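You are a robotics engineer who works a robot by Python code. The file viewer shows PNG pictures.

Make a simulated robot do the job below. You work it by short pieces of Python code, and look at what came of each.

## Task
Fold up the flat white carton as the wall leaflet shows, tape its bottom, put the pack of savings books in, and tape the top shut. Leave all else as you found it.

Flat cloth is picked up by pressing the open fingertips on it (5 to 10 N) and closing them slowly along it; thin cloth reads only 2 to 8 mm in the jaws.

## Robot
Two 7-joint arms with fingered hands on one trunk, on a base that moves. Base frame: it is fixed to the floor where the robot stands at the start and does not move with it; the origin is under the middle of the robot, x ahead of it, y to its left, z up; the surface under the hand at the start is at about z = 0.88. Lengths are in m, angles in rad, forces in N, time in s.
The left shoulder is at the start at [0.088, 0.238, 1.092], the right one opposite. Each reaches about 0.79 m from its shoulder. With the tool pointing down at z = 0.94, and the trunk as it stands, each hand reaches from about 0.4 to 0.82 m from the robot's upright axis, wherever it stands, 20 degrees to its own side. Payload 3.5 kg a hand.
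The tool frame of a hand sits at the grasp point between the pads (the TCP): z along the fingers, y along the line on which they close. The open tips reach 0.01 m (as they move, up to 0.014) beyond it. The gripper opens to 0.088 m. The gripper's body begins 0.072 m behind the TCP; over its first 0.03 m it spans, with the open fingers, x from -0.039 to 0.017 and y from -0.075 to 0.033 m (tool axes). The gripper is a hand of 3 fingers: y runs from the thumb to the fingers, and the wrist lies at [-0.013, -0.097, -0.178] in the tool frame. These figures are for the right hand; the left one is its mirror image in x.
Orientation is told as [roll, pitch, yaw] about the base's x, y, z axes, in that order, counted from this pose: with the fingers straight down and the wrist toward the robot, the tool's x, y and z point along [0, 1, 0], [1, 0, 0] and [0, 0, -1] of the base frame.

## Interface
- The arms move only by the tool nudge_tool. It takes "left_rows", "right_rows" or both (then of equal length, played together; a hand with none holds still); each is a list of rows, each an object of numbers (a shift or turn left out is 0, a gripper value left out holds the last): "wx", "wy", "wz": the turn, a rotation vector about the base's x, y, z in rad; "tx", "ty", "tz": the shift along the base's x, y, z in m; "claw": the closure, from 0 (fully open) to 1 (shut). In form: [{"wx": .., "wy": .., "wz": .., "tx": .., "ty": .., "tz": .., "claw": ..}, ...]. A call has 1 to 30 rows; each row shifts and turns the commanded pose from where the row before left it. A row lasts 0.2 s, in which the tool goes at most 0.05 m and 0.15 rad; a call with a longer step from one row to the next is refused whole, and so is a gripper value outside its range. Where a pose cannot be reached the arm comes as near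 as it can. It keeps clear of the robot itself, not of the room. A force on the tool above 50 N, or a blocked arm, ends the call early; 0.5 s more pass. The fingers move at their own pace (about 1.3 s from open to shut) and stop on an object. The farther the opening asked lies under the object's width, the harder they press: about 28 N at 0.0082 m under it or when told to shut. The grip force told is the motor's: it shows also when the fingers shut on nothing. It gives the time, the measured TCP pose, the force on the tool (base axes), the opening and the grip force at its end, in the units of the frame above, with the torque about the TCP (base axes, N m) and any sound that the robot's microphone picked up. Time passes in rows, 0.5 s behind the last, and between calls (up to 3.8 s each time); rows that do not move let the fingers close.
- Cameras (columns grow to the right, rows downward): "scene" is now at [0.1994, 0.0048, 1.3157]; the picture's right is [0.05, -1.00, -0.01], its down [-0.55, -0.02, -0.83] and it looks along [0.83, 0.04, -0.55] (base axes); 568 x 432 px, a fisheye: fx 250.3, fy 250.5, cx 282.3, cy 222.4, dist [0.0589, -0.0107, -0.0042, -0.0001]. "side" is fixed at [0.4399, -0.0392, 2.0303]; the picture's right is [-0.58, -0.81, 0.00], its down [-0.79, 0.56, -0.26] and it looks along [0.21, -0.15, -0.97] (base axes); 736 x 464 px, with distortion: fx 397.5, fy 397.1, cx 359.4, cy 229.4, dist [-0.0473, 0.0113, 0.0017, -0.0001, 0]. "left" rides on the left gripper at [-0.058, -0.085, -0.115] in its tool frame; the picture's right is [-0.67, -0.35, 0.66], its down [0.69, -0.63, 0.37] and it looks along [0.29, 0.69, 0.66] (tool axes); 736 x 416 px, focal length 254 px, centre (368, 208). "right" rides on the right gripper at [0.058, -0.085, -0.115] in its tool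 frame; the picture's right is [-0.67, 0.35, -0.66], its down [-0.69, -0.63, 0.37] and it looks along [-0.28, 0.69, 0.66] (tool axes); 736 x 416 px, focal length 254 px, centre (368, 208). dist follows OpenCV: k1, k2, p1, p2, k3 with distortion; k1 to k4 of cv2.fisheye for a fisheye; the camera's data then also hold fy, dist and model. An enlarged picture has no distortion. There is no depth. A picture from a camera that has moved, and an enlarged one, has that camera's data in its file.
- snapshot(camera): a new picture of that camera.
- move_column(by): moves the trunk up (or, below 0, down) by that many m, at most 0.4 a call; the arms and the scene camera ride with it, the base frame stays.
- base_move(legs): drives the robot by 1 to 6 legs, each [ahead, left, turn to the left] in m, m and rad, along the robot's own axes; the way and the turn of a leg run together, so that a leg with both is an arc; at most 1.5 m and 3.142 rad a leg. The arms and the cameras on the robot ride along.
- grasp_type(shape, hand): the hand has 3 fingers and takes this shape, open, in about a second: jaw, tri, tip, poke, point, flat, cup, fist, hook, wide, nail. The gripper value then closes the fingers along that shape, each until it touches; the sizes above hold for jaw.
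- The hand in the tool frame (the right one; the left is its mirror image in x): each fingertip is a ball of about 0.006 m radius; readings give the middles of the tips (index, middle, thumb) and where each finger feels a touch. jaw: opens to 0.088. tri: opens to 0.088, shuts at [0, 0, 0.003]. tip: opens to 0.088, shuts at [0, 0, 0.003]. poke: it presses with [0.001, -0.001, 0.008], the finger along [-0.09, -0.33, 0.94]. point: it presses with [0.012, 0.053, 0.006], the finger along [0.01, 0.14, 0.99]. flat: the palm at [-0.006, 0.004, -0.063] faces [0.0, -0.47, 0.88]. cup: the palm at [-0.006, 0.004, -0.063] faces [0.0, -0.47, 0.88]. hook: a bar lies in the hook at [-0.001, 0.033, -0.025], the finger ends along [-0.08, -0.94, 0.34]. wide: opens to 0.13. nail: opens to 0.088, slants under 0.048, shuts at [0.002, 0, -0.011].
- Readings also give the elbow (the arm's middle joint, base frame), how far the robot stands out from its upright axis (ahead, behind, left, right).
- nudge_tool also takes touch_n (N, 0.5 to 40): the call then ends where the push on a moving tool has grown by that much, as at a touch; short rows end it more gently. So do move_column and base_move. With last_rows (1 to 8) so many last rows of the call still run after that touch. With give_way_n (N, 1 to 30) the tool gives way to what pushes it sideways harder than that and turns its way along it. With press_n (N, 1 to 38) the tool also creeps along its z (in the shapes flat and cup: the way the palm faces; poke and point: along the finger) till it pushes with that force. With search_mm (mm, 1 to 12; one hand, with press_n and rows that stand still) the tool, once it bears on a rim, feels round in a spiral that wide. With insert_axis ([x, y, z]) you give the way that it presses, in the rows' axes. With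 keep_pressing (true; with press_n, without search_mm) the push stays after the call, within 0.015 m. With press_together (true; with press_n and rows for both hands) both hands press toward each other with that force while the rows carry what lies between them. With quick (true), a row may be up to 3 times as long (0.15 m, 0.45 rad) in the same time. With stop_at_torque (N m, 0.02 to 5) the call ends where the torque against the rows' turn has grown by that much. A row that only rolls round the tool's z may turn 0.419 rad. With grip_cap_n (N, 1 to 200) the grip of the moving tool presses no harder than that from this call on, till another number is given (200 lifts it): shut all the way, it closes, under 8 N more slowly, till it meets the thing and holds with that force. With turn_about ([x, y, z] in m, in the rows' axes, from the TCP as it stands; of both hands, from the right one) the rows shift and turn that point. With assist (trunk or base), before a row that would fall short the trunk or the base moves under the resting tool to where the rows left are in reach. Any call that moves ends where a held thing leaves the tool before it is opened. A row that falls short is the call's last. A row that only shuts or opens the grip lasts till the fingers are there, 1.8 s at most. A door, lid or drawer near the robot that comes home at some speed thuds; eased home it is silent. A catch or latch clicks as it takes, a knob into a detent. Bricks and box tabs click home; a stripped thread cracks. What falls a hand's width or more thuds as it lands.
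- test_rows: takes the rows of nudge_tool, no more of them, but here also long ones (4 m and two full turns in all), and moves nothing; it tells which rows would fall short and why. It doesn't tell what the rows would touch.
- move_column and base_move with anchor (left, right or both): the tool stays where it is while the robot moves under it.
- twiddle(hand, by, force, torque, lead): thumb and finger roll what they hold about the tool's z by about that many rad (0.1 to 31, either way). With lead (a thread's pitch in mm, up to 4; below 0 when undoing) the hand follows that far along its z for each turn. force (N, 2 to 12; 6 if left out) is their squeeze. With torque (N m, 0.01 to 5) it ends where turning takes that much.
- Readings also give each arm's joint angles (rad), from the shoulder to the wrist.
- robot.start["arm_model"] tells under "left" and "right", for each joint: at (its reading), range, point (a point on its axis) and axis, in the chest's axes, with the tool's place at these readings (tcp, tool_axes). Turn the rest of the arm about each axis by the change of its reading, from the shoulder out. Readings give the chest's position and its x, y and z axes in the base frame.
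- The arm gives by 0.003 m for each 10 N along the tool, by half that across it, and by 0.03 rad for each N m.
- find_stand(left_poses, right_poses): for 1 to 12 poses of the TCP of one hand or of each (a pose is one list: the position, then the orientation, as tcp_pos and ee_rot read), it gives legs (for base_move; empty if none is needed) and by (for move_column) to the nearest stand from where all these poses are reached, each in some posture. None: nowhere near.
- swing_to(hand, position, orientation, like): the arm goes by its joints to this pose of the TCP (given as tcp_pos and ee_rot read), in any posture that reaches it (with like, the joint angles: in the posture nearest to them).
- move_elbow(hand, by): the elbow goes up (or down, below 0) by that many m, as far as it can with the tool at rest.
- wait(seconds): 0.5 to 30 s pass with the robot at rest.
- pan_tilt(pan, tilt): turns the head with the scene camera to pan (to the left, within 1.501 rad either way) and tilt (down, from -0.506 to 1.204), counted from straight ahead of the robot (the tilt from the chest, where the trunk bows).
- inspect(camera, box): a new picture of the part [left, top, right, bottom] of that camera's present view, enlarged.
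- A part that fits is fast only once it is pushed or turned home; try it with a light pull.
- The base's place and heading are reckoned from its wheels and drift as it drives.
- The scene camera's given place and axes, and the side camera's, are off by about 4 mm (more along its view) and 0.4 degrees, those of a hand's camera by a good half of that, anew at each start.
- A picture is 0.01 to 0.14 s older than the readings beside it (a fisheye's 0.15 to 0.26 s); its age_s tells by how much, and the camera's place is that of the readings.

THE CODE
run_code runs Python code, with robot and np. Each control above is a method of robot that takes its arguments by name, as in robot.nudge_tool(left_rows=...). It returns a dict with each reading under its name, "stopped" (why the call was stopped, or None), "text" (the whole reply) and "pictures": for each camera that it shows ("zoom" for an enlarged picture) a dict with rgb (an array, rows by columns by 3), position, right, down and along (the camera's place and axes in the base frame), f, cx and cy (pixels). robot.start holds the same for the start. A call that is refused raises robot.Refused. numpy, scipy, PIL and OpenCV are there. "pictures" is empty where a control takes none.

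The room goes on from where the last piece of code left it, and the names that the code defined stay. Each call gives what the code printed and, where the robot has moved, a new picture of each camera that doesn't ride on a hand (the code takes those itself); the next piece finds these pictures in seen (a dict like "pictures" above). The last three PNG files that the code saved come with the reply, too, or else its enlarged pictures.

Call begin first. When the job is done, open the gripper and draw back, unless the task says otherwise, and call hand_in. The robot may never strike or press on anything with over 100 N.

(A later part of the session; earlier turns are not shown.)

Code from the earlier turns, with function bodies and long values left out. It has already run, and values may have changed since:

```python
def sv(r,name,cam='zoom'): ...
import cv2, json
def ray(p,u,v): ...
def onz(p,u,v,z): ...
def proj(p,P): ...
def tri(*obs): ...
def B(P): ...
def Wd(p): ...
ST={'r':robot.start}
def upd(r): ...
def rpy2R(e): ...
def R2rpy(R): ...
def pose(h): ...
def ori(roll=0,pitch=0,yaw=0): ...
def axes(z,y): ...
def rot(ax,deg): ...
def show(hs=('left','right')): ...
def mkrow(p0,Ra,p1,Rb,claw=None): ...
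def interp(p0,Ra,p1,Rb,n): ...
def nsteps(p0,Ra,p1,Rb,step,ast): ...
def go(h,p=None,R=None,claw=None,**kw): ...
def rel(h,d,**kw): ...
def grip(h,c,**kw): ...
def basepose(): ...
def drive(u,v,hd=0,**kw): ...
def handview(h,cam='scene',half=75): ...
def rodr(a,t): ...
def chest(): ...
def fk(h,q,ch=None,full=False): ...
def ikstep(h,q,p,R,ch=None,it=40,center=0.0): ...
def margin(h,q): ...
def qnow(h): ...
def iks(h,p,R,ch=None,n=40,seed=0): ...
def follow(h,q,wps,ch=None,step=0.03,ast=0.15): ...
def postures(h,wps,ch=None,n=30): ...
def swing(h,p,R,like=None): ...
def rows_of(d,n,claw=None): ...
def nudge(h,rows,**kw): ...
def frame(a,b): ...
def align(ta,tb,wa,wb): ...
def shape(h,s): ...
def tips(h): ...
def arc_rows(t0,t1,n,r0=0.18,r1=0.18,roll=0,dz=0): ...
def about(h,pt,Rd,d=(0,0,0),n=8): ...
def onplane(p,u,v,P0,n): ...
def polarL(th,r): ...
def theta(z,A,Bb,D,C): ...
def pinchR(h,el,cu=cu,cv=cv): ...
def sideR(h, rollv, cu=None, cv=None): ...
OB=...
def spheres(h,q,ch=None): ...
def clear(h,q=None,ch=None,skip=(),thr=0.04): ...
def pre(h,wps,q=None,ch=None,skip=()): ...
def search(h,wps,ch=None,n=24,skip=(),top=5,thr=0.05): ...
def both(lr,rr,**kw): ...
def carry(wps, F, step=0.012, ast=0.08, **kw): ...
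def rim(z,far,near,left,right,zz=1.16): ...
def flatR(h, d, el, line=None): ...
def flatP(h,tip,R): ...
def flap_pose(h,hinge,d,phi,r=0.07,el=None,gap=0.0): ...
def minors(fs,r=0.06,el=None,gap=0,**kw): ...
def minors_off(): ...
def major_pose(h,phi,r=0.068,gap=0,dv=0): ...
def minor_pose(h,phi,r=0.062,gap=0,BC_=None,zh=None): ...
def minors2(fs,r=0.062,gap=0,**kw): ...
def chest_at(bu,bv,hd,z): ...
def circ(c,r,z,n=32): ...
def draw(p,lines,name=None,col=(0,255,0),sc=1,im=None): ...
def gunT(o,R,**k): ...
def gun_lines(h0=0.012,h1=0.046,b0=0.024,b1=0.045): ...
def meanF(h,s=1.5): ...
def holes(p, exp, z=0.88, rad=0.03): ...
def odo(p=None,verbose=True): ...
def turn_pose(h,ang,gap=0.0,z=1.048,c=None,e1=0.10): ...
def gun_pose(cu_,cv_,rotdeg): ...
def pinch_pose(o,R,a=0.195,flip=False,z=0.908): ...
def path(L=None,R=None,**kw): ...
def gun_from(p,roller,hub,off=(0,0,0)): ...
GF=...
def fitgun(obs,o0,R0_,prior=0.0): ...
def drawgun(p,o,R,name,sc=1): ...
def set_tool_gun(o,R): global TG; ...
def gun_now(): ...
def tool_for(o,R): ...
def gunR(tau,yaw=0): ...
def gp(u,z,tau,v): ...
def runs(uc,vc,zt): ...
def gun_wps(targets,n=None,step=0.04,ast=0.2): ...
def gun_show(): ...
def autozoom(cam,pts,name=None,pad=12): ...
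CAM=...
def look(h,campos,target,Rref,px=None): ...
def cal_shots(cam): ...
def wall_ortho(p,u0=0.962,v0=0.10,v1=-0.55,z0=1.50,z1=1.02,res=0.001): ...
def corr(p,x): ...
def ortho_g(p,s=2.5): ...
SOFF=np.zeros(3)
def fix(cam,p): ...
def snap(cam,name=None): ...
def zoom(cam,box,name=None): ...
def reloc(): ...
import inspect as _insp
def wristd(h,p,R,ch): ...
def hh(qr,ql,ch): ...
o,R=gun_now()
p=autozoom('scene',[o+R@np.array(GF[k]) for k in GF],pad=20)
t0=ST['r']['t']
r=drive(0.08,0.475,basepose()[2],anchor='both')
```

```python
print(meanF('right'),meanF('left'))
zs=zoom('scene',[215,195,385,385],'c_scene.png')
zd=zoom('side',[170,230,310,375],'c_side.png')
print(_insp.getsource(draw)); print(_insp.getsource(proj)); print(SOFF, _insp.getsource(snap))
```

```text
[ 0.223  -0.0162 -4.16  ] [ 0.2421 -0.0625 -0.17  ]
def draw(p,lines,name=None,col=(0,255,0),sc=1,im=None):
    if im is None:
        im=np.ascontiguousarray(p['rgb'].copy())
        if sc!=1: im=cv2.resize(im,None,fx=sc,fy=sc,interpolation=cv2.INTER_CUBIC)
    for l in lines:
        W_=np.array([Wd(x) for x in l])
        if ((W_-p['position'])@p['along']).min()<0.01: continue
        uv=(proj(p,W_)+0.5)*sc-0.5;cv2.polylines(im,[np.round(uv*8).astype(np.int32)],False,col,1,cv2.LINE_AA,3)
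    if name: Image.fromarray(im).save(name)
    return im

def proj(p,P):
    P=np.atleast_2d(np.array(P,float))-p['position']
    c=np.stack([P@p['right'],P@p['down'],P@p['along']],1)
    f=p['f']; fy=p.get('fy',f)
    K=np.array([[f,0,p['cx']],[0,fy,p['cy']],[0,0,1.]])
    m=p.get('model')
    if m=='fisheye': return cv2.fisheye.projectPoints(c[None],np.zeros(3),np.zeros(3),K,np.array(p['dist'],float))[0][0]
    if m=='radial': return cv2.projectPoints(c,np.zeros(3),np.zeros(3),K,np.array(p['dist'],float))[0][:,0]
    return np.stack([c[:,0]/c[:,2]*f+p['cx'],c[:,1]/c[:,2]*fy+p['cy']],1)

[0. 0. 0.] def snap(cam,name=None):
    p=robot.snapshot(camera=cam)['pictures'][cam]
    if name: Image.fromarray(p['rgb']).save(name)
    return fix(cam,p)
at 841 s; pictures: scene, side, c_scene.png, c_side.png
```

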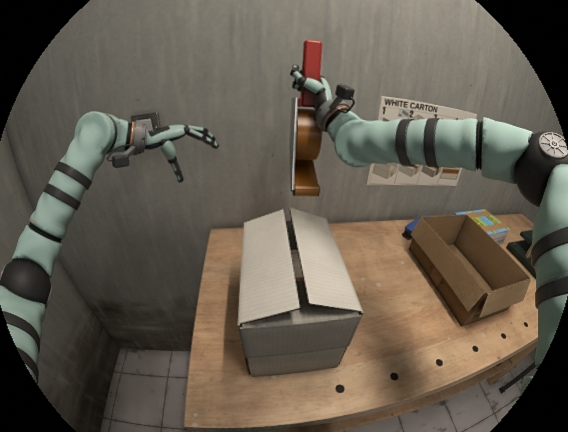

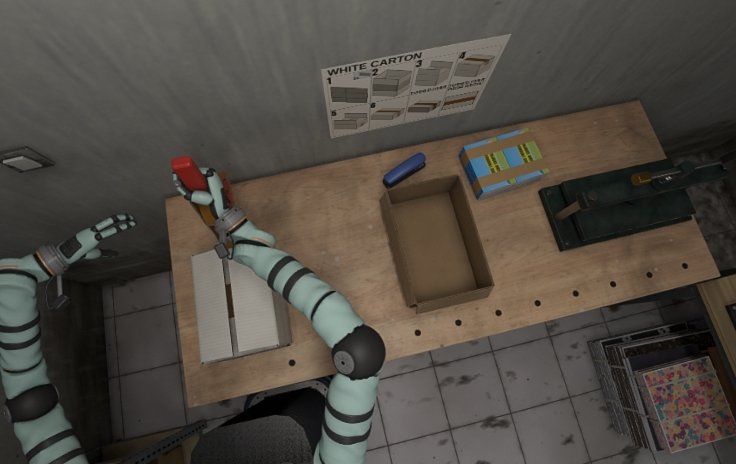

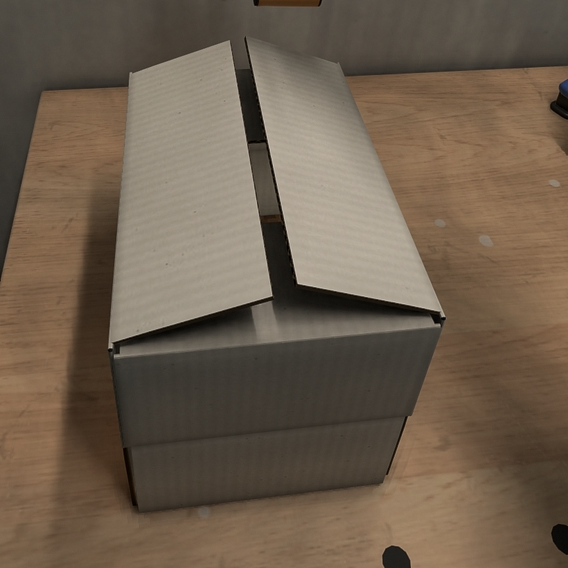

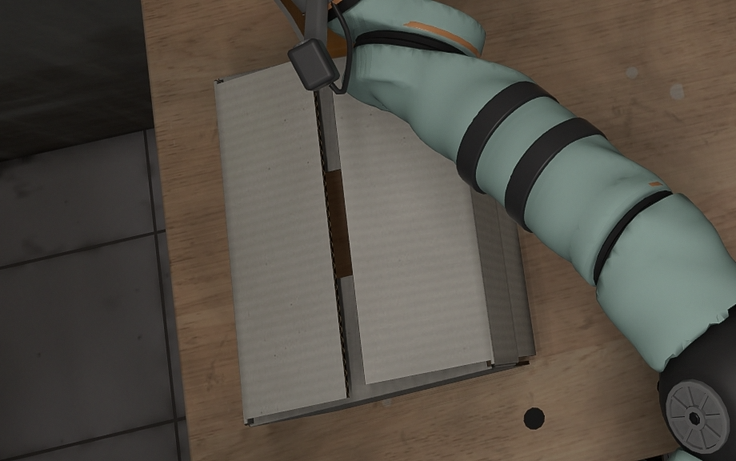

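```python
pts={'nearL':((110,349),(246,420)),'nearR':((443,317),(491,361)),'farL':((130,73),(215,82)),'tipL':((272,297),(347,398)),'tipR':((297,284),(366,384))}
P={}
for k,(a,b) in pts.items():
    X,e=tri((zs,*a),(zd,*b));P[k]=B(X);print(k,P[k].round(4),e)
zh=1.075
for k,uv in {'nearL':(110,349),'nearR':(443,317),'farL':(130,73),'farR':(339,63),'wallL':(114,357),'wallR':(440,325)}.items(): P['s'+k]=B(onz(zs,*uv,zh));print(k,P['s'+k].round(4))
for k,uv in {'ftipL':(229,41),'ftipR':(247,37),'tipL':(272,297),'tipR':(297,284)}.items(): print(k,B(onz(zs,*uv,1.105)).round(4))
ang=lambda d:np.degrees(np.arctan2(d[1],d[0]))
print('left wall',ang(P['sfarL']-P['snearL']),'right wall',ang(P['sfarR']-P['snearR']),'near',ang(P['snearL']-P['snearR'])-90,'far',ang(P['sfarL']-P['sfarR'])-90, 'nearwall',ang(P['swallL']-P['swallR'])-90)
print('side: left wall',ang(P['farL']-P['nearL']),'near',ang(P['nearL']-P['nearR'])-90)
```

```text
nearL [0.4342 0.5053 1.0683] [0.0017, 0.0017]
nearR [0.4373 0.3219 1.0714] [0.002, 0.002]
farL [0.692  0.5021 1.0703] [0.0013, 0.0013]
tipL [0.4337 0.4203 1.1035] [0.0013, 0.0013]
tipR [0.4404 0.4059 1.1036] [0.0011, 0.0011]
nearL [0.4289 0.503  1.075 ]
nearR [0.4333 0.3224 1.075 ]
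farL [0.684  0.5004 1.075 ]
farR [0.6882 0.3179 1.075 ]
wallL [0.4242 0.5008 1.075 ]
wallR [0.4286 0.3259 1.075 ]
ftipL [0.682  0.4168 1.105 ]
ftipR [0.6875 0.401  1.105 ]
tipL [0.4317 0.4196 1.105 ]
tipR [0.4385 0.4054 1.105 ]
left wall -0.5818491534014014 right wall -1.0007973521602038 near 1.3947447838484663 far 1.3156065280486473 nearwall 1.4333123396051803
side: left wall -0.7148871493579732 near 0.973810517893682
at 841 s; pictures: none, as the robot has not moved
```

```python
uc,vc,zt=0.563,0.4115,1.076
vf,vn=0.4095,0.413
uf=uc+0.1325
OB['white']=([uc-0.133,vc-0.093,0.88],[uc+0.133,vc+0.093,1.078])
gw=[gp(uf+0.035,1.15,-15,vf),gp(uf+0.035,zt-0.045,-15,vf),gp(uf+0.012,zt-0.045,-15,vf),gp(uf+0.012,zt,-15,vf),gp(uf,zt+0.012,-10,vf),gp(uf-0.06,zt+0.012,-10,vf),gp(uf-0.1,zt+0.012,-10,vf)]
q=qnow('right');qs=[]
for w in gw:
    q=pre('right',[w],q=q,skip=('gun',));qs.append(q)
for du in (-0.02,-0.05,-0.08):
    ql=pre('left',[(np.array([uc+du,vc+0.1,1.17]),ori(0,0,-90)),(np.array([uc+du,vc,1.14]),ori(0,0,-90)),(np.array([uc+du,vc,1.085]),ori(0,0,-90))],skip=('gun','white'))
    print(du,[hh(q,ql,None) for q in qs])
```

```text
right err 0.000 margin 0.57 q [ 2.03  0.63 -1.84  0.86  2.15  0.5   1.21] {}
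right err 0.000 margin 0.73 q [ 1.81  0.62 -1.78  0.95  2.01  0.73  1.06] {'white': (0.025, 0)}
right err 0.000 margin 0.77 q [ 1.82  0.7  -1.75  1.14  2.09  0.79  0.89] {'white': (0.025, 0)}
right err 0.000 margin 0.69 q [ 1.87  0.73 -1.7   1.13  2.17  0.69  0.88] {}
right err 0.000 margin 0.70 q [ 1.89  0.8  -1.68  1.28  2.15  0.8   0.74] {}
right err 0.000 margin 0.60 q [ 1.91  0.94 -1.67  1.62  2.26  0.97  0.49] {}
right err 0.000 margin 0.56 q [ 1.93  1.02 -1.67  1.81  2.3   1.07  0.35] {}
left err 0.000 margin 0.41 q [ 1.52  0.48 -0.78  1.53  2.11 -1.69  0.23] {}
-0.02 [(0.101, (np.int64(12), np.int64(1))), (0.061, (np.int64(11), np.int64(4))), (0.058, (np.int64(12), np.int64(4))), (0.07, (np.int64(12), np.int64(4))), (0.059, (np.int64(0), np.int64(3))), (0.022, (np.int64(0), np.int64(3))), (0.012, (np.int64(0), np.int64(4)))]
left err 0.000 margin 0.41 q [ 1.52  0.52 -0.8   1.66  2.1  -1.65  0.32] {}
-0.05 [(0.113, (np.int64(11), np.int64(1))), (0.078, (np.int64(10), np.int64(4))), (0.075, (np.int64(11), np.int64(4))), (0.087, (np.int64(11), np.int64(4))), (0.082, (np.int64(12), np.int64(3))), (0.038, (np.int64(0), np.int64(3))), (0.019, (np.int64(0), np.int64(3)))]
left err 0.000 margin 0.41 q [ 1.52  0.56 -0.82  1.79  2.08 -1.61  0.41] {}
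-0.08 [(0.126, (np.int64(10), np.int64(3))), (0.093, (np.int64(10), np.int64(4))), (0.094, (np.int64(11), np.int64(4))), (0.105, (np.int64(11), np.int64(4))), (0.102, (np.int64(11), np.int64(4))), (0.059, (np.int64(0), np.int64(3))), (0.032, (np.int64(0), np.int64(3)))]
at 841 s; pictures: none, as the robot has not moved
```

```python
r=path(R=[gw[0]],step=0.025,ast=0.08);gun_show()
ul=uc-0.04
r=path(L=[(np.array([ul,vc+0.1,1.17]),ori(0,0,-90)),(np.array([ul,vc,1.14]),ori(0,0,-90)),(np.array([ul,vc,1.118]),ori(0,0,-90))],claws={'left':0.4})
print(r['left_fingertips'])
r=go('left',[ul,vc,1.075],step=0.004,touch_n=10)
print(meanF('left'))
zs=zoom('scene',[215,130,385,385],'c_scene.png')
```

```text
right p [0.8406 0.4616 1.3541] rpy [103.8 -17.5 -28. ] F [ 1.3  0.3 -4. ] M [ 0.2  -0.09 -0.01] w 0.0 g 0.1 elb [0.43 0.22 1.29]
  >> right_touch: [[0.0034, -0.0119, -0.0388], [-0.0087, -0.0132, -0.0396], [0.0098, -0.018, -0.0415]] | right joints allow a turn about the tool's z of: [1.222, -0.524] | stops so far: 4, the hardest at 53 N
gun roller [0.7311 0.4143 1.1483] tau -14.8 c [0.001 1.    0.001]
left p [0.5242 0.4112 1.1175] rpy [ -0.1  -0.3 -90.2] F [-0.1 -0.5 -0.2] M [ 0.04  0.02 -0.01] w 0.0528 g 0.1 elb [0.45 0.76 1.18]
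  >> right_touch: [[0.0043, -0.012, -0.0386], [-0.0077, -0.0128, -0.0399], [0.0092, -0.0179, -0.0411]] | left joints allow a turn about the tool's z of: [0.873, -2.618] | stops so far: 4, the hardest at 53 N
[[-0.0049, 0.0322, 0.0029], [0.0092, 0.0327, 0.003], [-0.0001, -0.0329, 0.0026]]
STOPPED stopped in row 11 (left hand): the force on the tool changed by as much as was asked; the commanded pose now lies on the row's line, as far along as the tool got
left p [0.5223 0.4103 1.0855] rpy [ -0.1  -0.3 -90.2] F [-0.   0.6  5.3] M [-0.01 -0.04 -0.02] w 0.0536 g 0.0 elb [0.45 0.76 1.16]
  >> left_touch: [-, [0.0084, 0.0329, 0.01], [-0.0029, -0.0372, 0.0105]] | right_touch: [[0.0038, -0.012, -0.0388], [-0.0084, -0.0127, -0.0406], [0.0102, -0.018, -0.0407]] | left joints allow a turn about the tool's z of: [1.047, -2.443] | stops so far: 4, the hardest at 53 N | stopped in row 11 (left hand): the force on the tool changed by as much as was asked; the commanded pose now lies on the row's line, as far along as the tool got
[ 0.6185 -0.1885  5.21  ]
at 851 s; pictures: scene, side, c_scene.png
```

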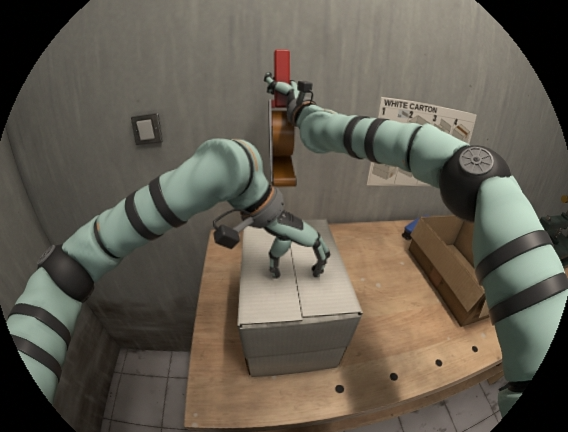

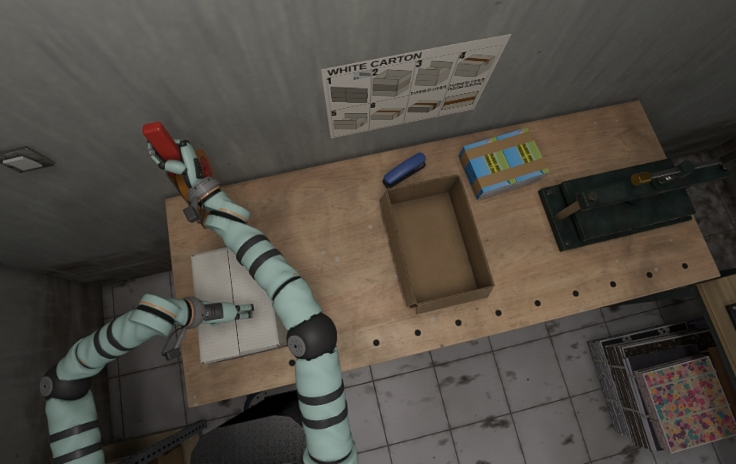

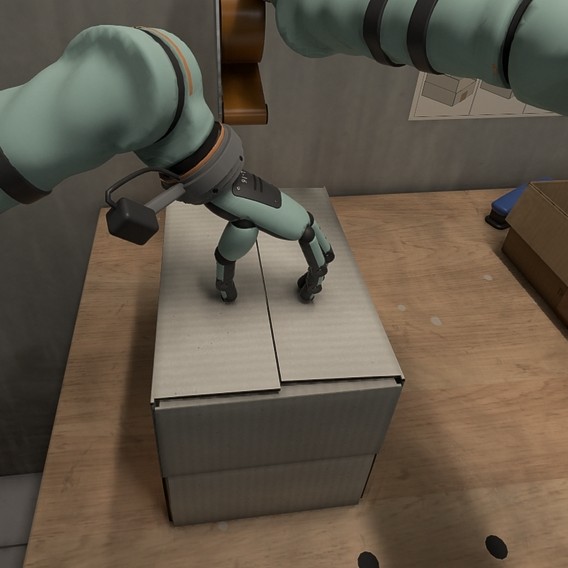

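```python
def pressL(F,dz=0.0015,n=6):
    for i in range(n):
        f=meanF('left',0.6)
        if f[2]>F-1.5: break
        rel('left',[0,0,-min(dz,(F-f[2])*0.0003)],quiet=True)
    print('left F',f.round(1),pose('left')[0])
pressL(15)
p0,R0l=pose('left')
r=upd(robot.nudge_tool(left_rows=[{'wz':-0.03}]*6));show(['left'])
zs=zoom('scene',[225,215,375,365],'c_scene.png')
```

```text
left F [ 1.1 -1.  15.5] [0.5221 0.4123 1.0833]
left p [0.522  0.4109 1.0821] rpy [ -0.2  -0.2 -99.9] F [ 0.6 -0.5 16.5] M [0.02 0.05 0.21] w 0.0491 g 0.9 elb [0.45 0.75 1.15]
  >> left_touch: [[-0.0069, 0.0338, 0.0086], [0.0086, 0.0302, 0.0093], [-0.0035, -0.0338, 0.009]] | right_touch: [[0.0041, -0.0124, -0.0389], [-0.0088, -0.0129, -0.0401], [0.0097, -0.0177, -0.0411]] | left joints allow a turn about the tool's z of: [0.873, -2.618] | stops so far: 4, the hardest at 53 N
at 859 s; pictures: scene, side, c_scene.png
```

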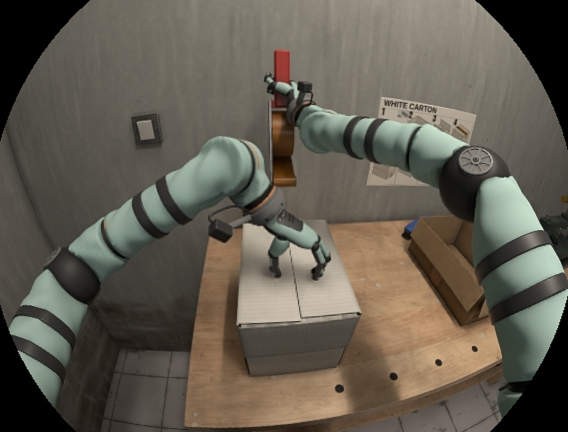

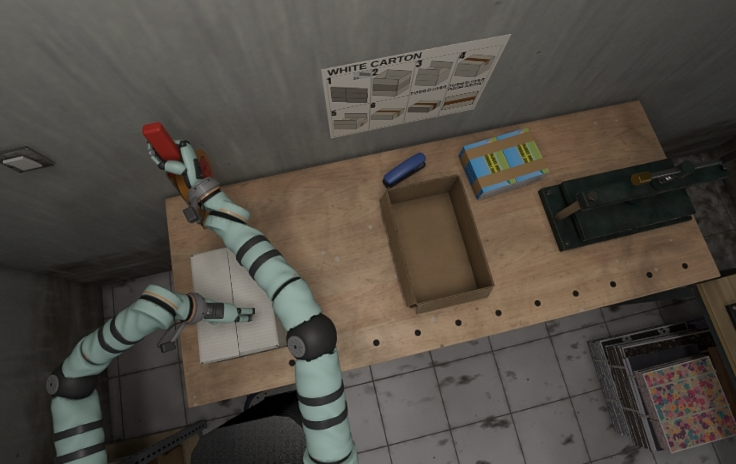

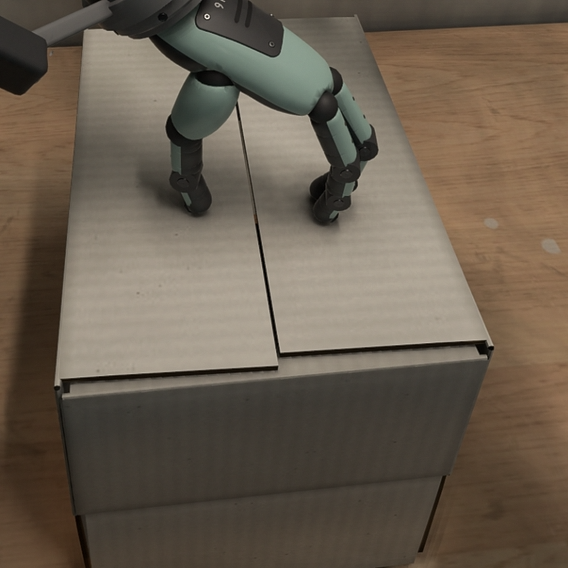

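```python
r=upd(robot.nudge_tool(left_rows=[{'wz':0.03}]*2));
pressL(16)
print('tareR',meanF('right'))
r=path(R=[gp(uf+0.035,zt-0.05,-18,vf)],step=0.02,ast=0.06);gun_show()
F0R=meanF('right');print(F0R)
r=path(R=[gp(uf+0.005,zt-0.05,-18,vf)],step=0.003,touch_n=2.0);gun_show()
print(meanF('right')-F0R, meanF('left'))
```

```text
left F [-1.9 -0.3 15.5] [0.5215 0.4111 1.0822]
tareR [-0.1033 -0.0642 -4.2   ]
right p [0.8526 0.4586 1.2232] rpy [101.9 -14.6 -27.4] F [-0.5 -0.3 -3.5] M [ 0.2  -0.12  0.  ] w 0.0 g 0.1 elb [0.45 0.22 1.22]
  >> left_touch: [[-0.0081, 0.0341, 0.0091], [0.0081, 0.0301, 0.0089], [-0.0035, -0.0359, 0.0089]] | right_touch: [[0.0041, -0.0118, -0.0386], [-0.0079, -0.0131, -0.0403], [0.0098, -0.0176, -0.0409]] | right joints allow a turn about the tool's z of: [1.396, -0.349] | stops so far: 4, the hardest at 53 N
gun roller [0.7313 0.4103 1.0244] tau -18.2 c [-0.001  1.    -0.003]
[-0.0788 -0.0974 -4.15  ]
right p [0.8207 0.4585 1.228 ] rpy [102.4 -14.7 -27.3] F [-0.2  0.  -4.3] M [ 0.15 -0.12 -0.02] w 0.0 g 0.0 elb [0.44 0.19 1.25]
  >> left_touch: [[-0.008, 0.0335, 0.0087], [0.008, 0.03, 0.0091], [-0.0043, -0.0348, 0.0089]] | right_touch: [[0.0038, -0.0126, -0.0388], [-0.008, -0.0126, -0.0404], [0.01, -0.0182, -0.0403]] | right joints allow a turn about the tool's z of: [1.745, -0.873] | stops so far: 4, the hardest at 53 N
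gun roller [0.7006 0.4109 1.0283] tau -17.9 c [-0.005  1.     0.003]
[0.1349 0.0664 0.1   ] [-0.5499 -0.1617 16.36  ]
at 871 s; pictures: scene, side
```

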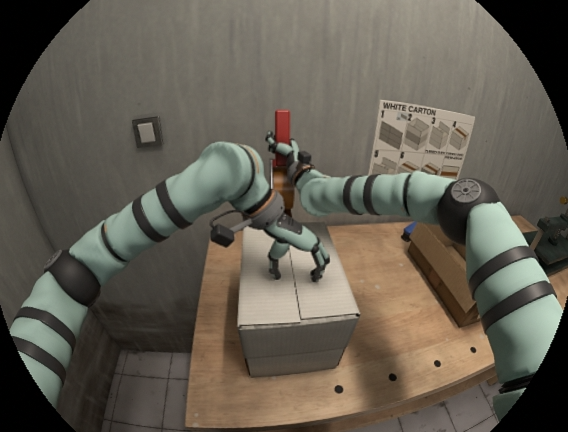

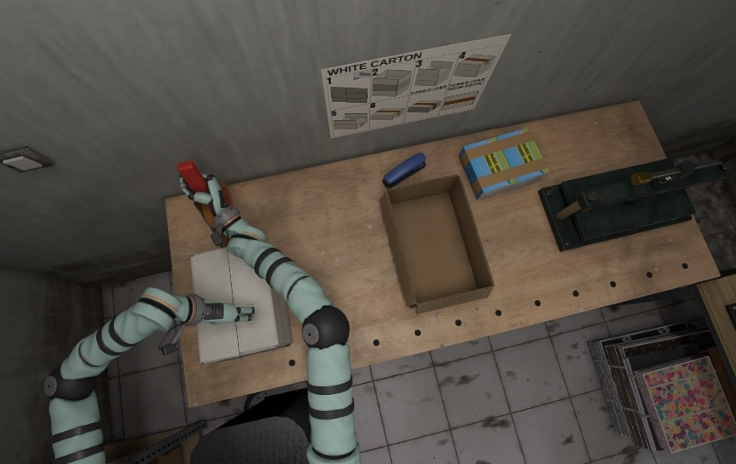

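```python
o,R=gun_now()
zd=zoom('side',[165,150,285,290],'c_side.png');drawgun(zd,o,R,'c_side_g.png')
zs=zoom('scene',[235,100,345,250],'c_scene.png');drawgun(zs,o,R,'c_scene.png')
```

```text
at 871 s; pictures: c_side.png, c_side_g.png, c_scene.png
```

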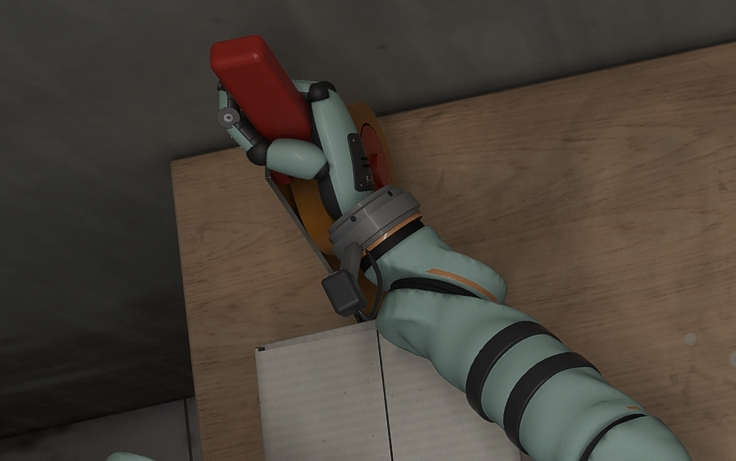

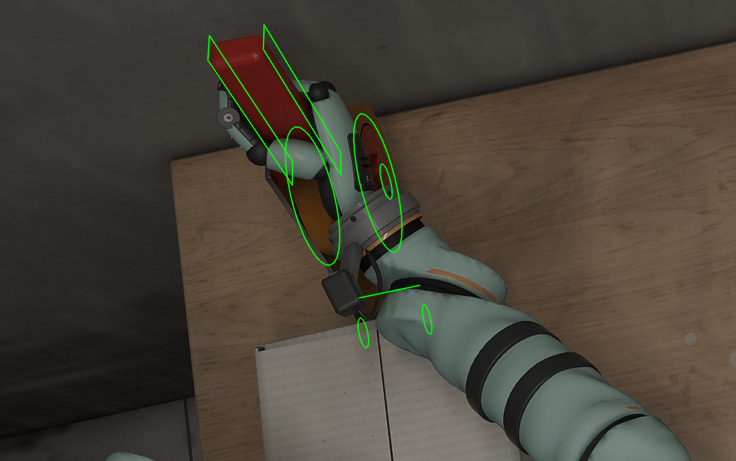

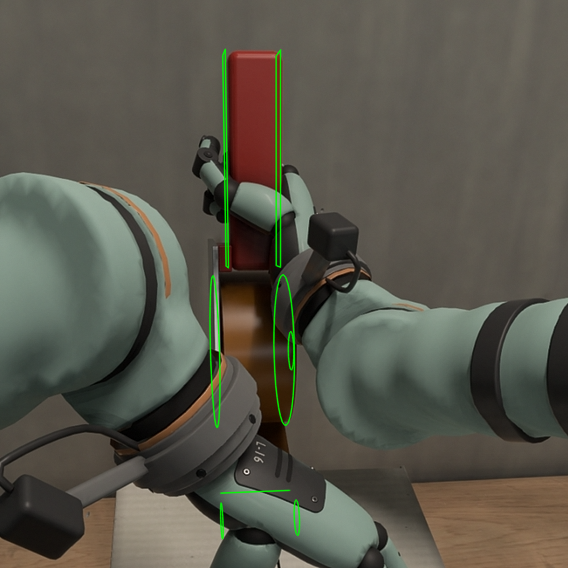

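```python
for i in range(6):
    r=rel('right',[-0.003,0,0],quiet=True)
    f=meanF('right',0.6)-F0R; print(gun_now()[0].round(4),f.round(2),B(ST['r']['right_moment']).round(2),'L',B(ST['r']['left_force']).round(1), [l for l in r['text'].split('\n') if 'sound' in l or 'heard' in l])
    if f[0]>3.5: break
```

```text
[0.6982 0.4084 1.0262] [-0.06 -0.   -0.42] [ 0.19 -0.13  0.02] L [-0.6 -0.8 16. ] []
[0.6955 0.4088 1.0262] [0.47 0.05 0.31] [ 0.17 -0.19  0.04] L [-1.8 -1.2 16.7] []
[0.6932 0.4111 1.0262] [ 1.1  -0.28  0.14] [ 0.16 -0.32  0.06] L [-1.7  0.1 16.6] []
[0.6899 0.4107 1.0259] [1.26 0.33 0.1 ] [ 0.18 -0.37  0.1 ] L [ 0.3  0.  16.6] []
[0.6872 0.4109 1.0253] [2.05 0.73 0.03] [ 0.18 -0.42  0.09] L [-2.  -0.7 17.7] []
[0.6855 0.4098 1.0255] [2.35 0.17 0.02] [ 0.22 -0.57  0.15] L [-1.4 -0.2 16.5] []
at 878 s; pictures: scene, side
```

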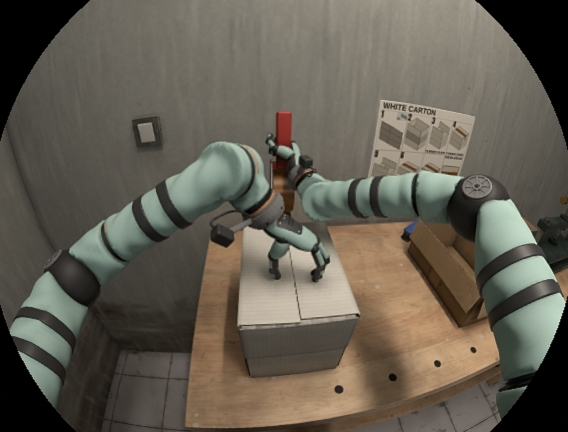

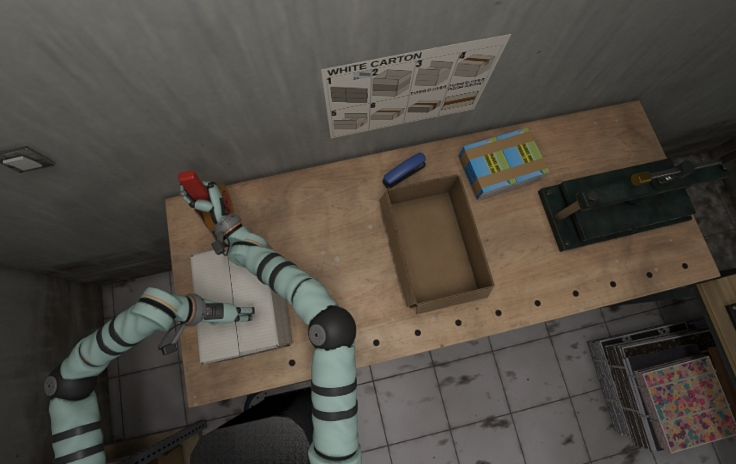

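```python
def snd(r): return [l for l in r['text'].split('\n') if any(k in l for k in ('sound','heard','click','micro'))]
def stepR(d,w=None,n=1,**kw):
    rows=[dict(zip(('tx','ty','tz'),map(float,Wd(np.array(d,float))/n))) for _ in range(n)]
    r=upd(robot.nudge_tool(right_rows=rows+[{}]*3,**kw))
    m=[l for l in r['text'].split('\n') if l.startswith('right_mean force')]
    f=(B(json.loads(m[0].split(':')[1])) if m else B(r['right_force']))-F0R
    print(gun_now()[0].round(4),'F',f.round(2),'M',B(r['right_moment']).round(2),'L',B(r['left_force']).round(1),snd(r),r['stopped'] or '')
    return f
for i in range(4):
    f=stepR([-0.003,0,0])
    if f[0]>3.8: break
for i in range(4):
    f=stepR([0,0,0.004])
```

```text
[0.6831 0.4091 1.0264] F [ 2.39  0.1  -0.13] M [ 0.14 -0.59  0.16] L [-0.1 -0.5 16.7] [] 
[0.6809 0.409  1.0255] F [ 2.55 -0.47 -0.17] M [ 0.18 -0.67  0.16] L [-1.2 -1.  16.7] [] 
[0.677  0.4094 1.0254] F [ 3.25 -0.3   0.18] M [ 0.15 -0.68  0.18] L [-1.4  0.6 16.6] [] 
[0.6747 0.4089 1.0256] F [ 3.24 -0.03  0.12] M [ 0.19 -0.72  0.19] L [-0.8 -1.  16.8] [] 
[0.6735 0.4094 1.03  ] F [ 3.75  0.27 -0.12] M [ 0.2  -0.73  0.17] L [-1.2 -0.2 16.7] [] 
[0.674  0.4084 1.0331] F [ 3.12  0.43 -0.33] M [ 0.2  -0.74  0.15] L [-0.9 -0.9 16.6] [] 
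[0.6746 0.4095 1.0374] F [ 3.25  0.19 -0.14] M [ 0.21 -0.7   0.17] L [-1.  -0.9 17.4] [] 
[0.6744 0.4087 1.0412] F [ 2.88 -0.03 -0.16] M [ 0.17 -0.67  0.14] L [-0.9  0.7 16.2] []
at 886 s; pictures: scene, side
```

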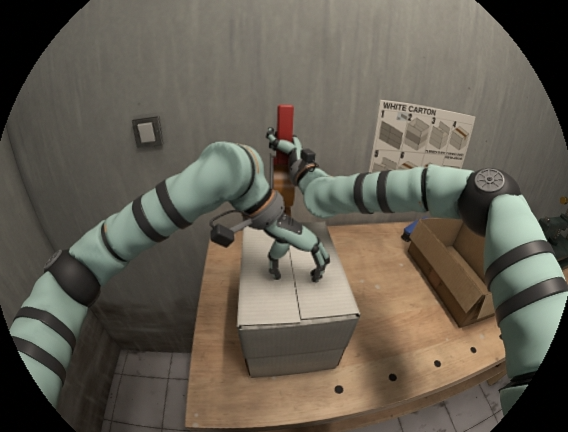

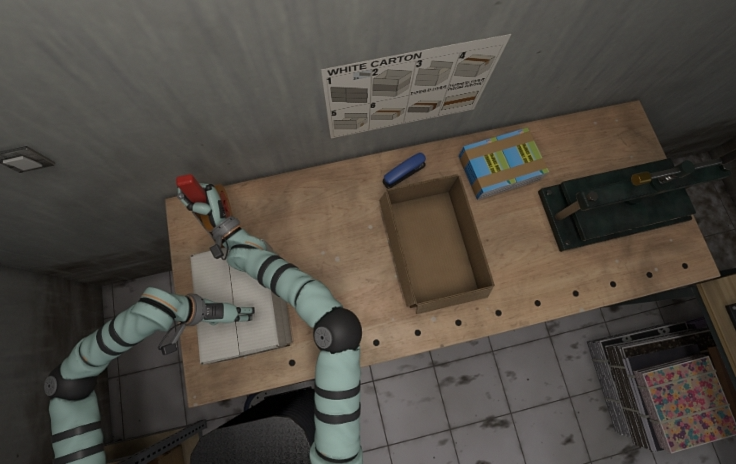

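```python
pr=snap('right','s_right.png');pl=snap('left','s_left.png')
o,R=gun_now()
zd=zoom('side',[165,160,275,290],'c_side.png')
```

```text
at 886 s; pictures: s_right.png, s_left.png, c_side.png
```

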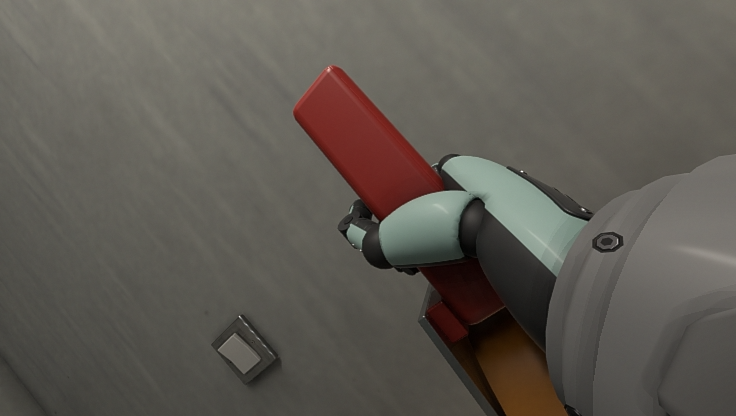

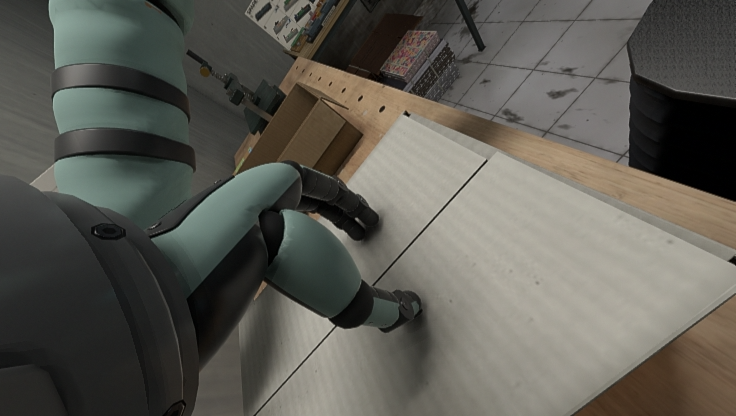

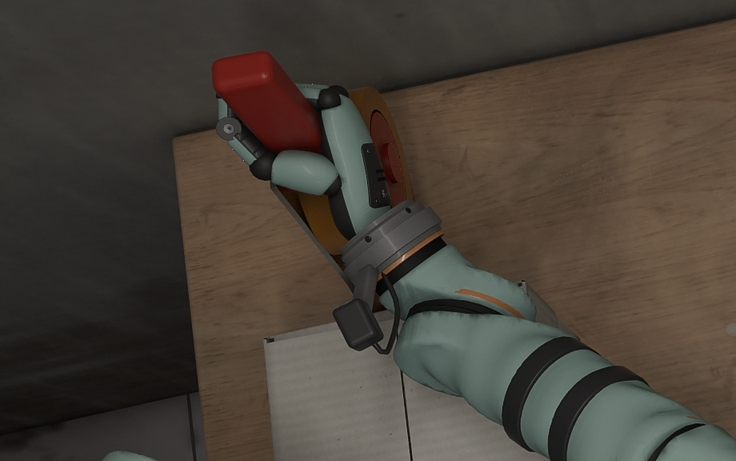

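```python
for i in range(8):
    f=stepR([0.004,0,0])
    if f[0]<0.6: break
Rl=pose('left')[1]
tgt=np.array([0.705,0.41,1.035])
best=[]
for cp in ([0.76,0.62,1.10],[0.75,0.66,1.08],[0.74,0.60,1.12]):
    for ref in (ori(0,0,-60),ori(0,-30,-60),ori(0,0,-90),ori(0,-40,-30)):
        pL,RL=look('left',np.array(cp),tgt,ref)
        print(cp,pL.round(3),np.degrees(R2rpy(RL)).round(0),end=' ')
        pre('left',[(np.array([ul,vc,1.14]),Rl),(np.array([ul+0.05,vc+0.17,1.16]),Rl),(pL,RL)],skip=('gun',))
```

```text
[0.6766 0.4098 1.0427] F [ 2.22  0.06 -0.18] M [ 0.25 -0.55  0.12] L [-1.7 -0.3 16.1] [] 
[0.6811 0.4085 1.0426] F [1.27 0.35 0.2 ] M [ 0.2  -0.39  0.07] L [-1.3 -0.8 15.8] [] 
[0.6837 0.4087 1.0428] F [0.98 0.12 0.2 ] M [ 0.19 -0.22  0.04] L [-1.3 -0.8 16.9] [] 
[0.6867 0.4096 1.0429] F [-0.26  0.26  0.19] M [ 0.17 -0.08 -0.01] L [-0.3 -0.3 16.3] [] 
[0.76, 0.62, 1.1] [0.804 0.495 1.02 ] [-27. -26. -70.] left err 0.120 margin 0.23 q [ 1.47  0.08  1.12  0.47  0.93 -2.01 -0.42] {}
[0.76, 0.62, 1.1] [0.811 0.488 1.04 ] [-14. -32. -81.] left err 0.114 margin 0.23 q [ 1.5   0.04  1.17  0.53  0.94 -2.02 -0.64] {'white': (0.038, 4)}
[0.76, 0.62, 1.1] [0.812 0.486 1.044] [-10. -34. -84.] left err 0.115 margin 0.23 q [ 1.51  0.06  1.17  0.5   0.94 -2.01 -0.7 ] {'white': (0.039, 4)}
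[0.76, 0.62, 1.1] [0.81  0.49  1.034] [-18. -31. -77.] left err 0.118 margin 0.23 q [ 1.49  0.06  1.16  0.5   0.93 -2.01 -0.58] {}
[0.75, 0.66, 1.08] [0.805 0.53  1.018] [-28. -33. -66.] left err 0.100 margin 0.08 q [ 1.5   0.28  1.17  0.11  0.91 -1.77 -0.67] {}
[0.75, 0.66, 1.08] [0.811 0.525 1.038] [-13. -40. -77.] left err 0.094 margin 0.08 q [ 1.53  0.28  1.15  0.11  0.98 -1.76 -0.89] {}
[0.75, 0.66, 1.08] [0.812 0.524 1.041] [-10. -41. -79.] left err 0.100 margin 0.19 q [ 1.47  0.11  1.2   0.47  1.04 -2.   -0.75] {}
[0.75, 0.66, 1.08] [0.811 0.526 1.034] [-16. -39. -75.] left err 0.099 margin 0.05 q [ 1.53  0.29  1.18  0.09  0.93 -1.75 -0.86] {}
[0.74, 0.6, 1.12] [0.796 0.488 1.03 ] [-22. -21. -68.] left err 0.080 margin 0.04 q [ 1.63  0.24  0.78  0.07  1.03 -1.65 -0.6 ] {'white': (0.031, 4)}
[0.74, 0.6, 1.12] [0.802 0.48  1.046] [-10. -26. -78.] left err 0.086 margin 0.19 q [ 1.54  0.07  0.94  0.47  0.99 -1.9  -0.62] {'white': (0.04, 4)}
[0.74, 0.6, 1.12] [0.804 0.476 1.054] [ -4. -28. -83.] left err 0.084 margin 0.23 q [ 1.55  0.07  0.98  0.47  0.98 -1.9  -0.72] {'white': (0.038, 4)}
[0.74, 0.6, 1.12] [0.8   0.484 1.037] [-16. -23. -73.] left err 0.081 margin 0.04 q [ 1.64  0.24  0.83  0.07  0.99 -1.65 -0.7 ] {'white': (0.037, 4)}
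at 889 s; pictures: scene, side
```

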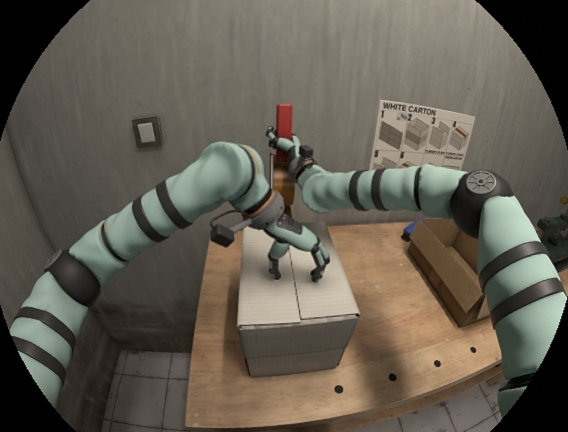

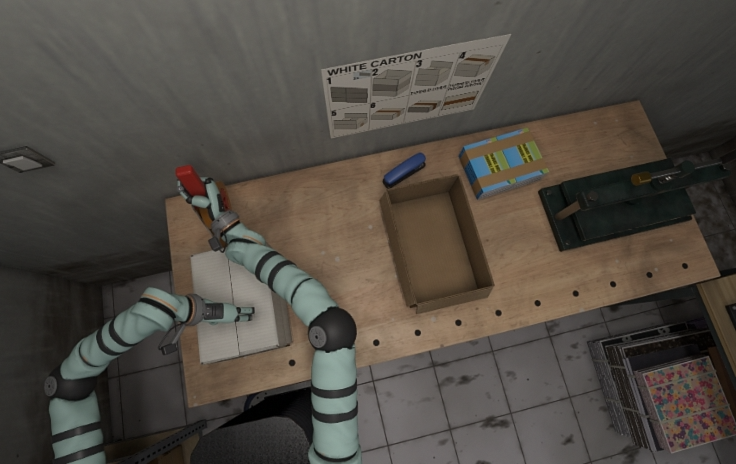

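```python
def inview(h,p,R,X):
    c=CAM[h][1]@(R.T@(np.array(X)-p)-CAM[h][0])
    if c[2]<0.02: return None
    return 368+254*c[0]/c[2],208+254*c[1]/c[2]
def viewsearch(h,tgt,score,n=6000,sig=0.55,avoid=[],skip=('gun',),q0=None,top=4,ch=None):
    rng=np.random.default_rng(0);q0=qnow(h) if q0 is None else q0;out=[]
    for i in range(n):
        q=q0+rng.normal(0,sig,7)
        if margin(h,q)<0.2: continue
        p,R=fk(h,q,ch);uv=inview(h,p,R,tgt)
        if uv is None: continue
        x=uv[0] if h=='left' else 736-uv[0]
        if not(60<x<690 and 30<uv[1]<380 and (x>460 or uv[1]<125)): continue
        cam=p+R@CAM[h][0];s=score(cam)
        if s is None: continue
        if clear(h,q,ch,skip,0.05): continue
        tp=[p,p+R@[0,0.05,0],p+R@[0,-0.05,0]]
        if any(np.linalg.norm(t-np.clip(t,lo,hi))<0.04 for t in tp for k,(lo,hi) in list(OB.items())+list(enumerate(avoid)) if k not in skip): continue
        out.append((s-0.02*np.linalg.norm(q-q0),q,p,R,cam,uv))
    out.sort(key=lambda x:-x[0])
    for s,q,p,R,cam,uv in out[:top]: print('%.3f'%s,q.round(2),p.round(3),np.degrees(R2rpy(R)).round(0),'cam',cam.round(3),np.round(uv))
    return out
gunbox=([0.69,0.37,1.0],[0.88,0.46,1.36])
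sc=lambda c:(c[0]-0.70)/np.linalg.norm(c-tgt) if c[2]<1.25 else None
vs=viewsearch('left',tgt,sc,n=40000,sig=0.7,avoid=[gunbox])
```

```text
0.138 [ 1.48  0.71 -0.62  0.59  2.22 -1.55  1.61] [0.782 0.663 1.111] [-69.  46.  14.] cam [0.77  0.75  1.238] [493. 363.]
0.081 [ 1.85  0.35 -1.31  0.27  2.28 -1.19  0.7 ] [0.802 0.511 1.11 ] [-31.   4.  -3.] cam [0.727 0.524 1.244] [612. 360.]
0.052 [ 1.64  0.38 -0.22  0.34  1.66 -1.71  0.81] [0.761 0.569 1.084] [-41.  17. -11.] cam [0.724 0.608 1.229] [566. 240.]
0.046 [ 1.56  0.59 -0.83  0.5   2.62 -1.76  1.07] [0.715 0.577 1.098] [-65.  31. -20.] cam [0.724 0.659 1.228] [466. 218.]
at 889 s; pictures: none, as the robot has not moved
```

```python
o,R=gun_now()
def gun_rot(o,R,deg,piv=(0.205,0.0345,0),axis=2):
    P_=o+R@np.array(piv);R2=rodr(R[:,axis],np.radians(deg))@R
    return P_-R2@np.array(piv),R2
o2,R2=gun_rot(o,R,-6);print(o2,o)
pr=zoom('right',[260,40,620,416],'x.png');drawgun(pr,o2,R2,'f_right.png')
zd=zoom('side',[165,155,265,270],'x.png');drawgun(zd,o2,R2,'f_side.png')
zs=zoom('scene',[240,95,340,215],'x.png');drawgun(zs,o2,R2,'f_scene.png')
```

```text
[0.7065 0.4096 1.0338] [0.6867 0.4096 1.0429]
at 889 s; pictures: f_side.png, x.png, f_scene.png
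```

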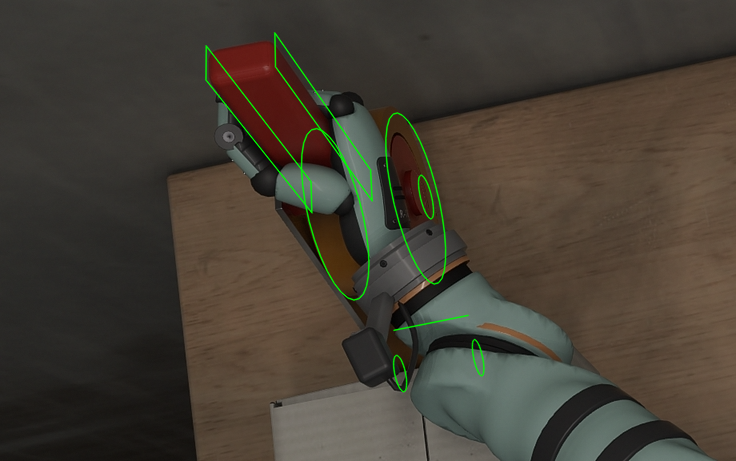

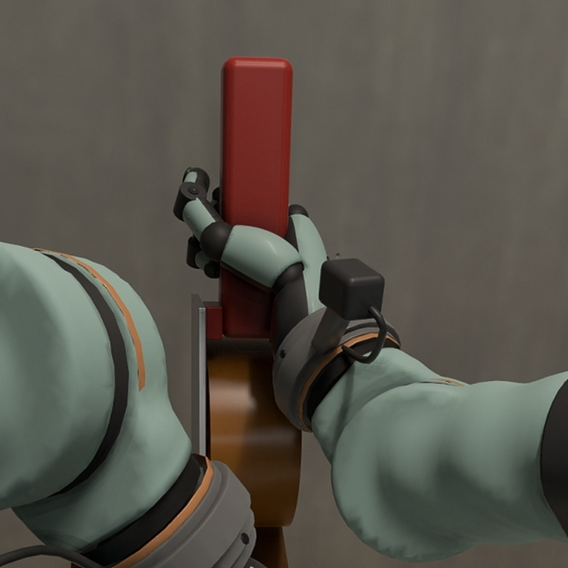

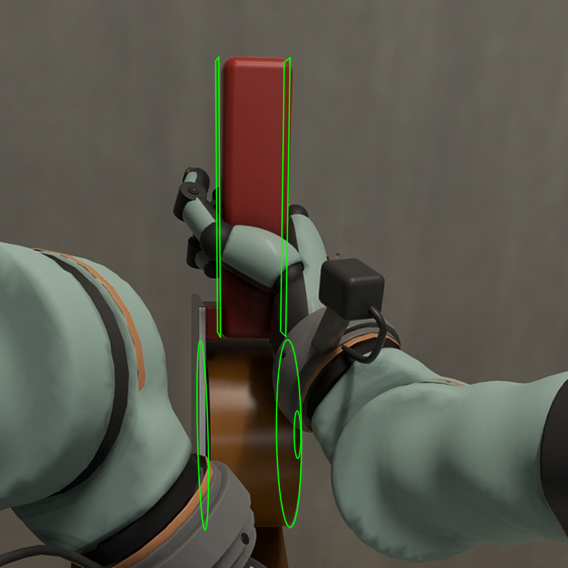

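```python
drawgun(pr,o2,R2,'f_right.png')
obs=[(zs,'plate_lead',(202,308)),(zs,'plate_trail',(195,295)),(zs,'hend',(258,60)),(zd,'hub',(413,193)),(zd,'hend',(241,61)),(zd,'plate_lead',(278,207))]
o3,R3=fitgun(obs,o2,R2);print(o3,R3.round(3))
drawgun(zd,o3,R3,'f_side.png')
draw(pr,gunT(o3,R3)+[[o3+R3@np.array(GF['plate_lead']),o3+R3@np.array(GF['plate_trail'])]],'f_right2.png')
```

```text
resid mm [2.7 3.7 0.2 4.2 2.3 1.5]
[0.7128 0.4142 1.031 ] [[ 0.179  0.984 -0.021]
 [-0.03   0.026  0.999]
 [ 0.983 -0.178  0.034]]
at 889 s; pictures: f_right.png, f_side.png, f_right2.png
```

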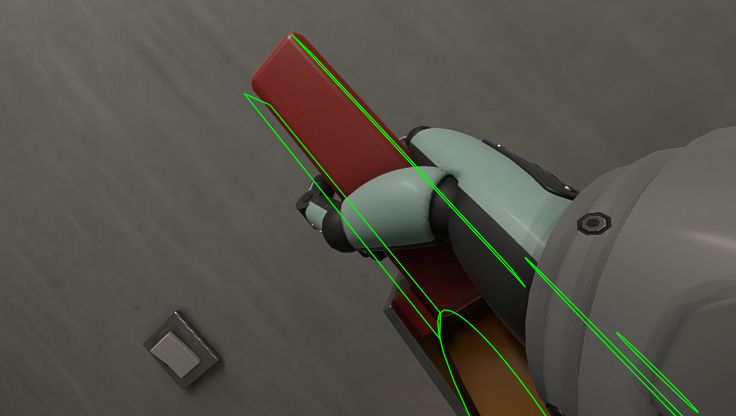

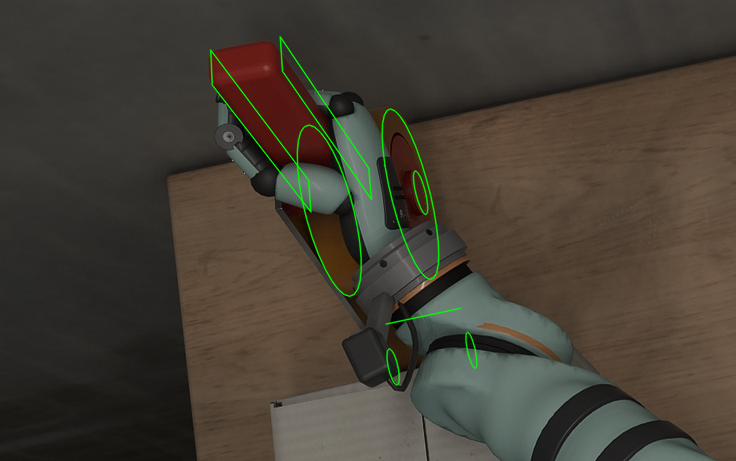

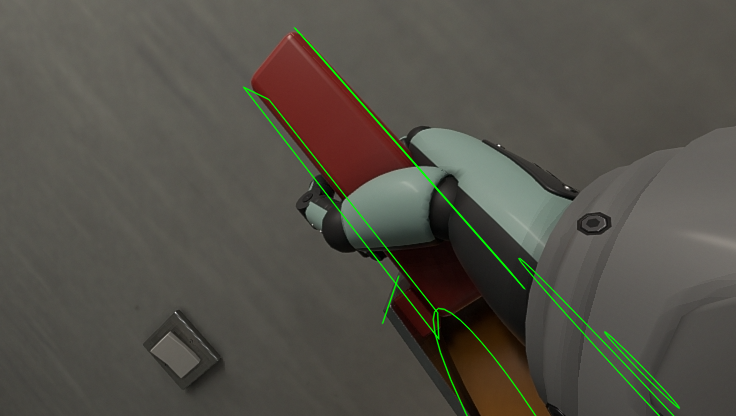

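```python
set_tool_gun(np.array([0.709,0.412,1.032]),R3)
for i in range(6):
    f=stepR([0.0005,0,0.012],n=2)
    if abs(f[2])>3: break
zs=zoom('scene',[240,150,350,260],'f_scene.png')
zd=zoom('side',[175,180,275,280],'f_side.png')
```

```text
gun in tool [-0.1642 -0.1175 -0.123 ] 
 [[ 0.877 -0.479 -0.037]
 [ 0.412  0.789 -0.455]
 [ 0.247  0.384  0.89 ]]
[0.7075 0.4109 1.0451] F [ 0.08  0.08 -0.03] M [ 0.19 -0.09 -0.03] L [-0.7 -0.3 15.5] [] 
[0.7106 0.4114 1.0559] F [0.45 0.02 0.02] M [ 0.17 -0.09 -0.01] L [ 0.7 -0.  16.5] [] 
[0.7116 0.411  1.068 ] F [ 0.25 -0.13  0.19] M [ 0.19 -0.1   0.02] L [ 0.7 -0.1 16.6] [] 
[0.7106 0.4108 1.0804] F [-0.03 -0.08  0.31] M [ 0.17 -0.08 -0.01] L [ 1.7 -0.8 16.2] [] 
[0.7112 0.4122 1.0926] F [-0.12  0.21  0.18] M [ 0.16 -0.13  0.03] L [ 1.3  0.1 15.3] [] 
[0.712  0.4125 1.1043] F [ 0.15  0.01 -0.07] M [ 0.18 -0.1   0.03] L [ 1.4 -0.7 16.2] []
at 896 s; pictures: scene, side, f_scene.png, f_side.png
```

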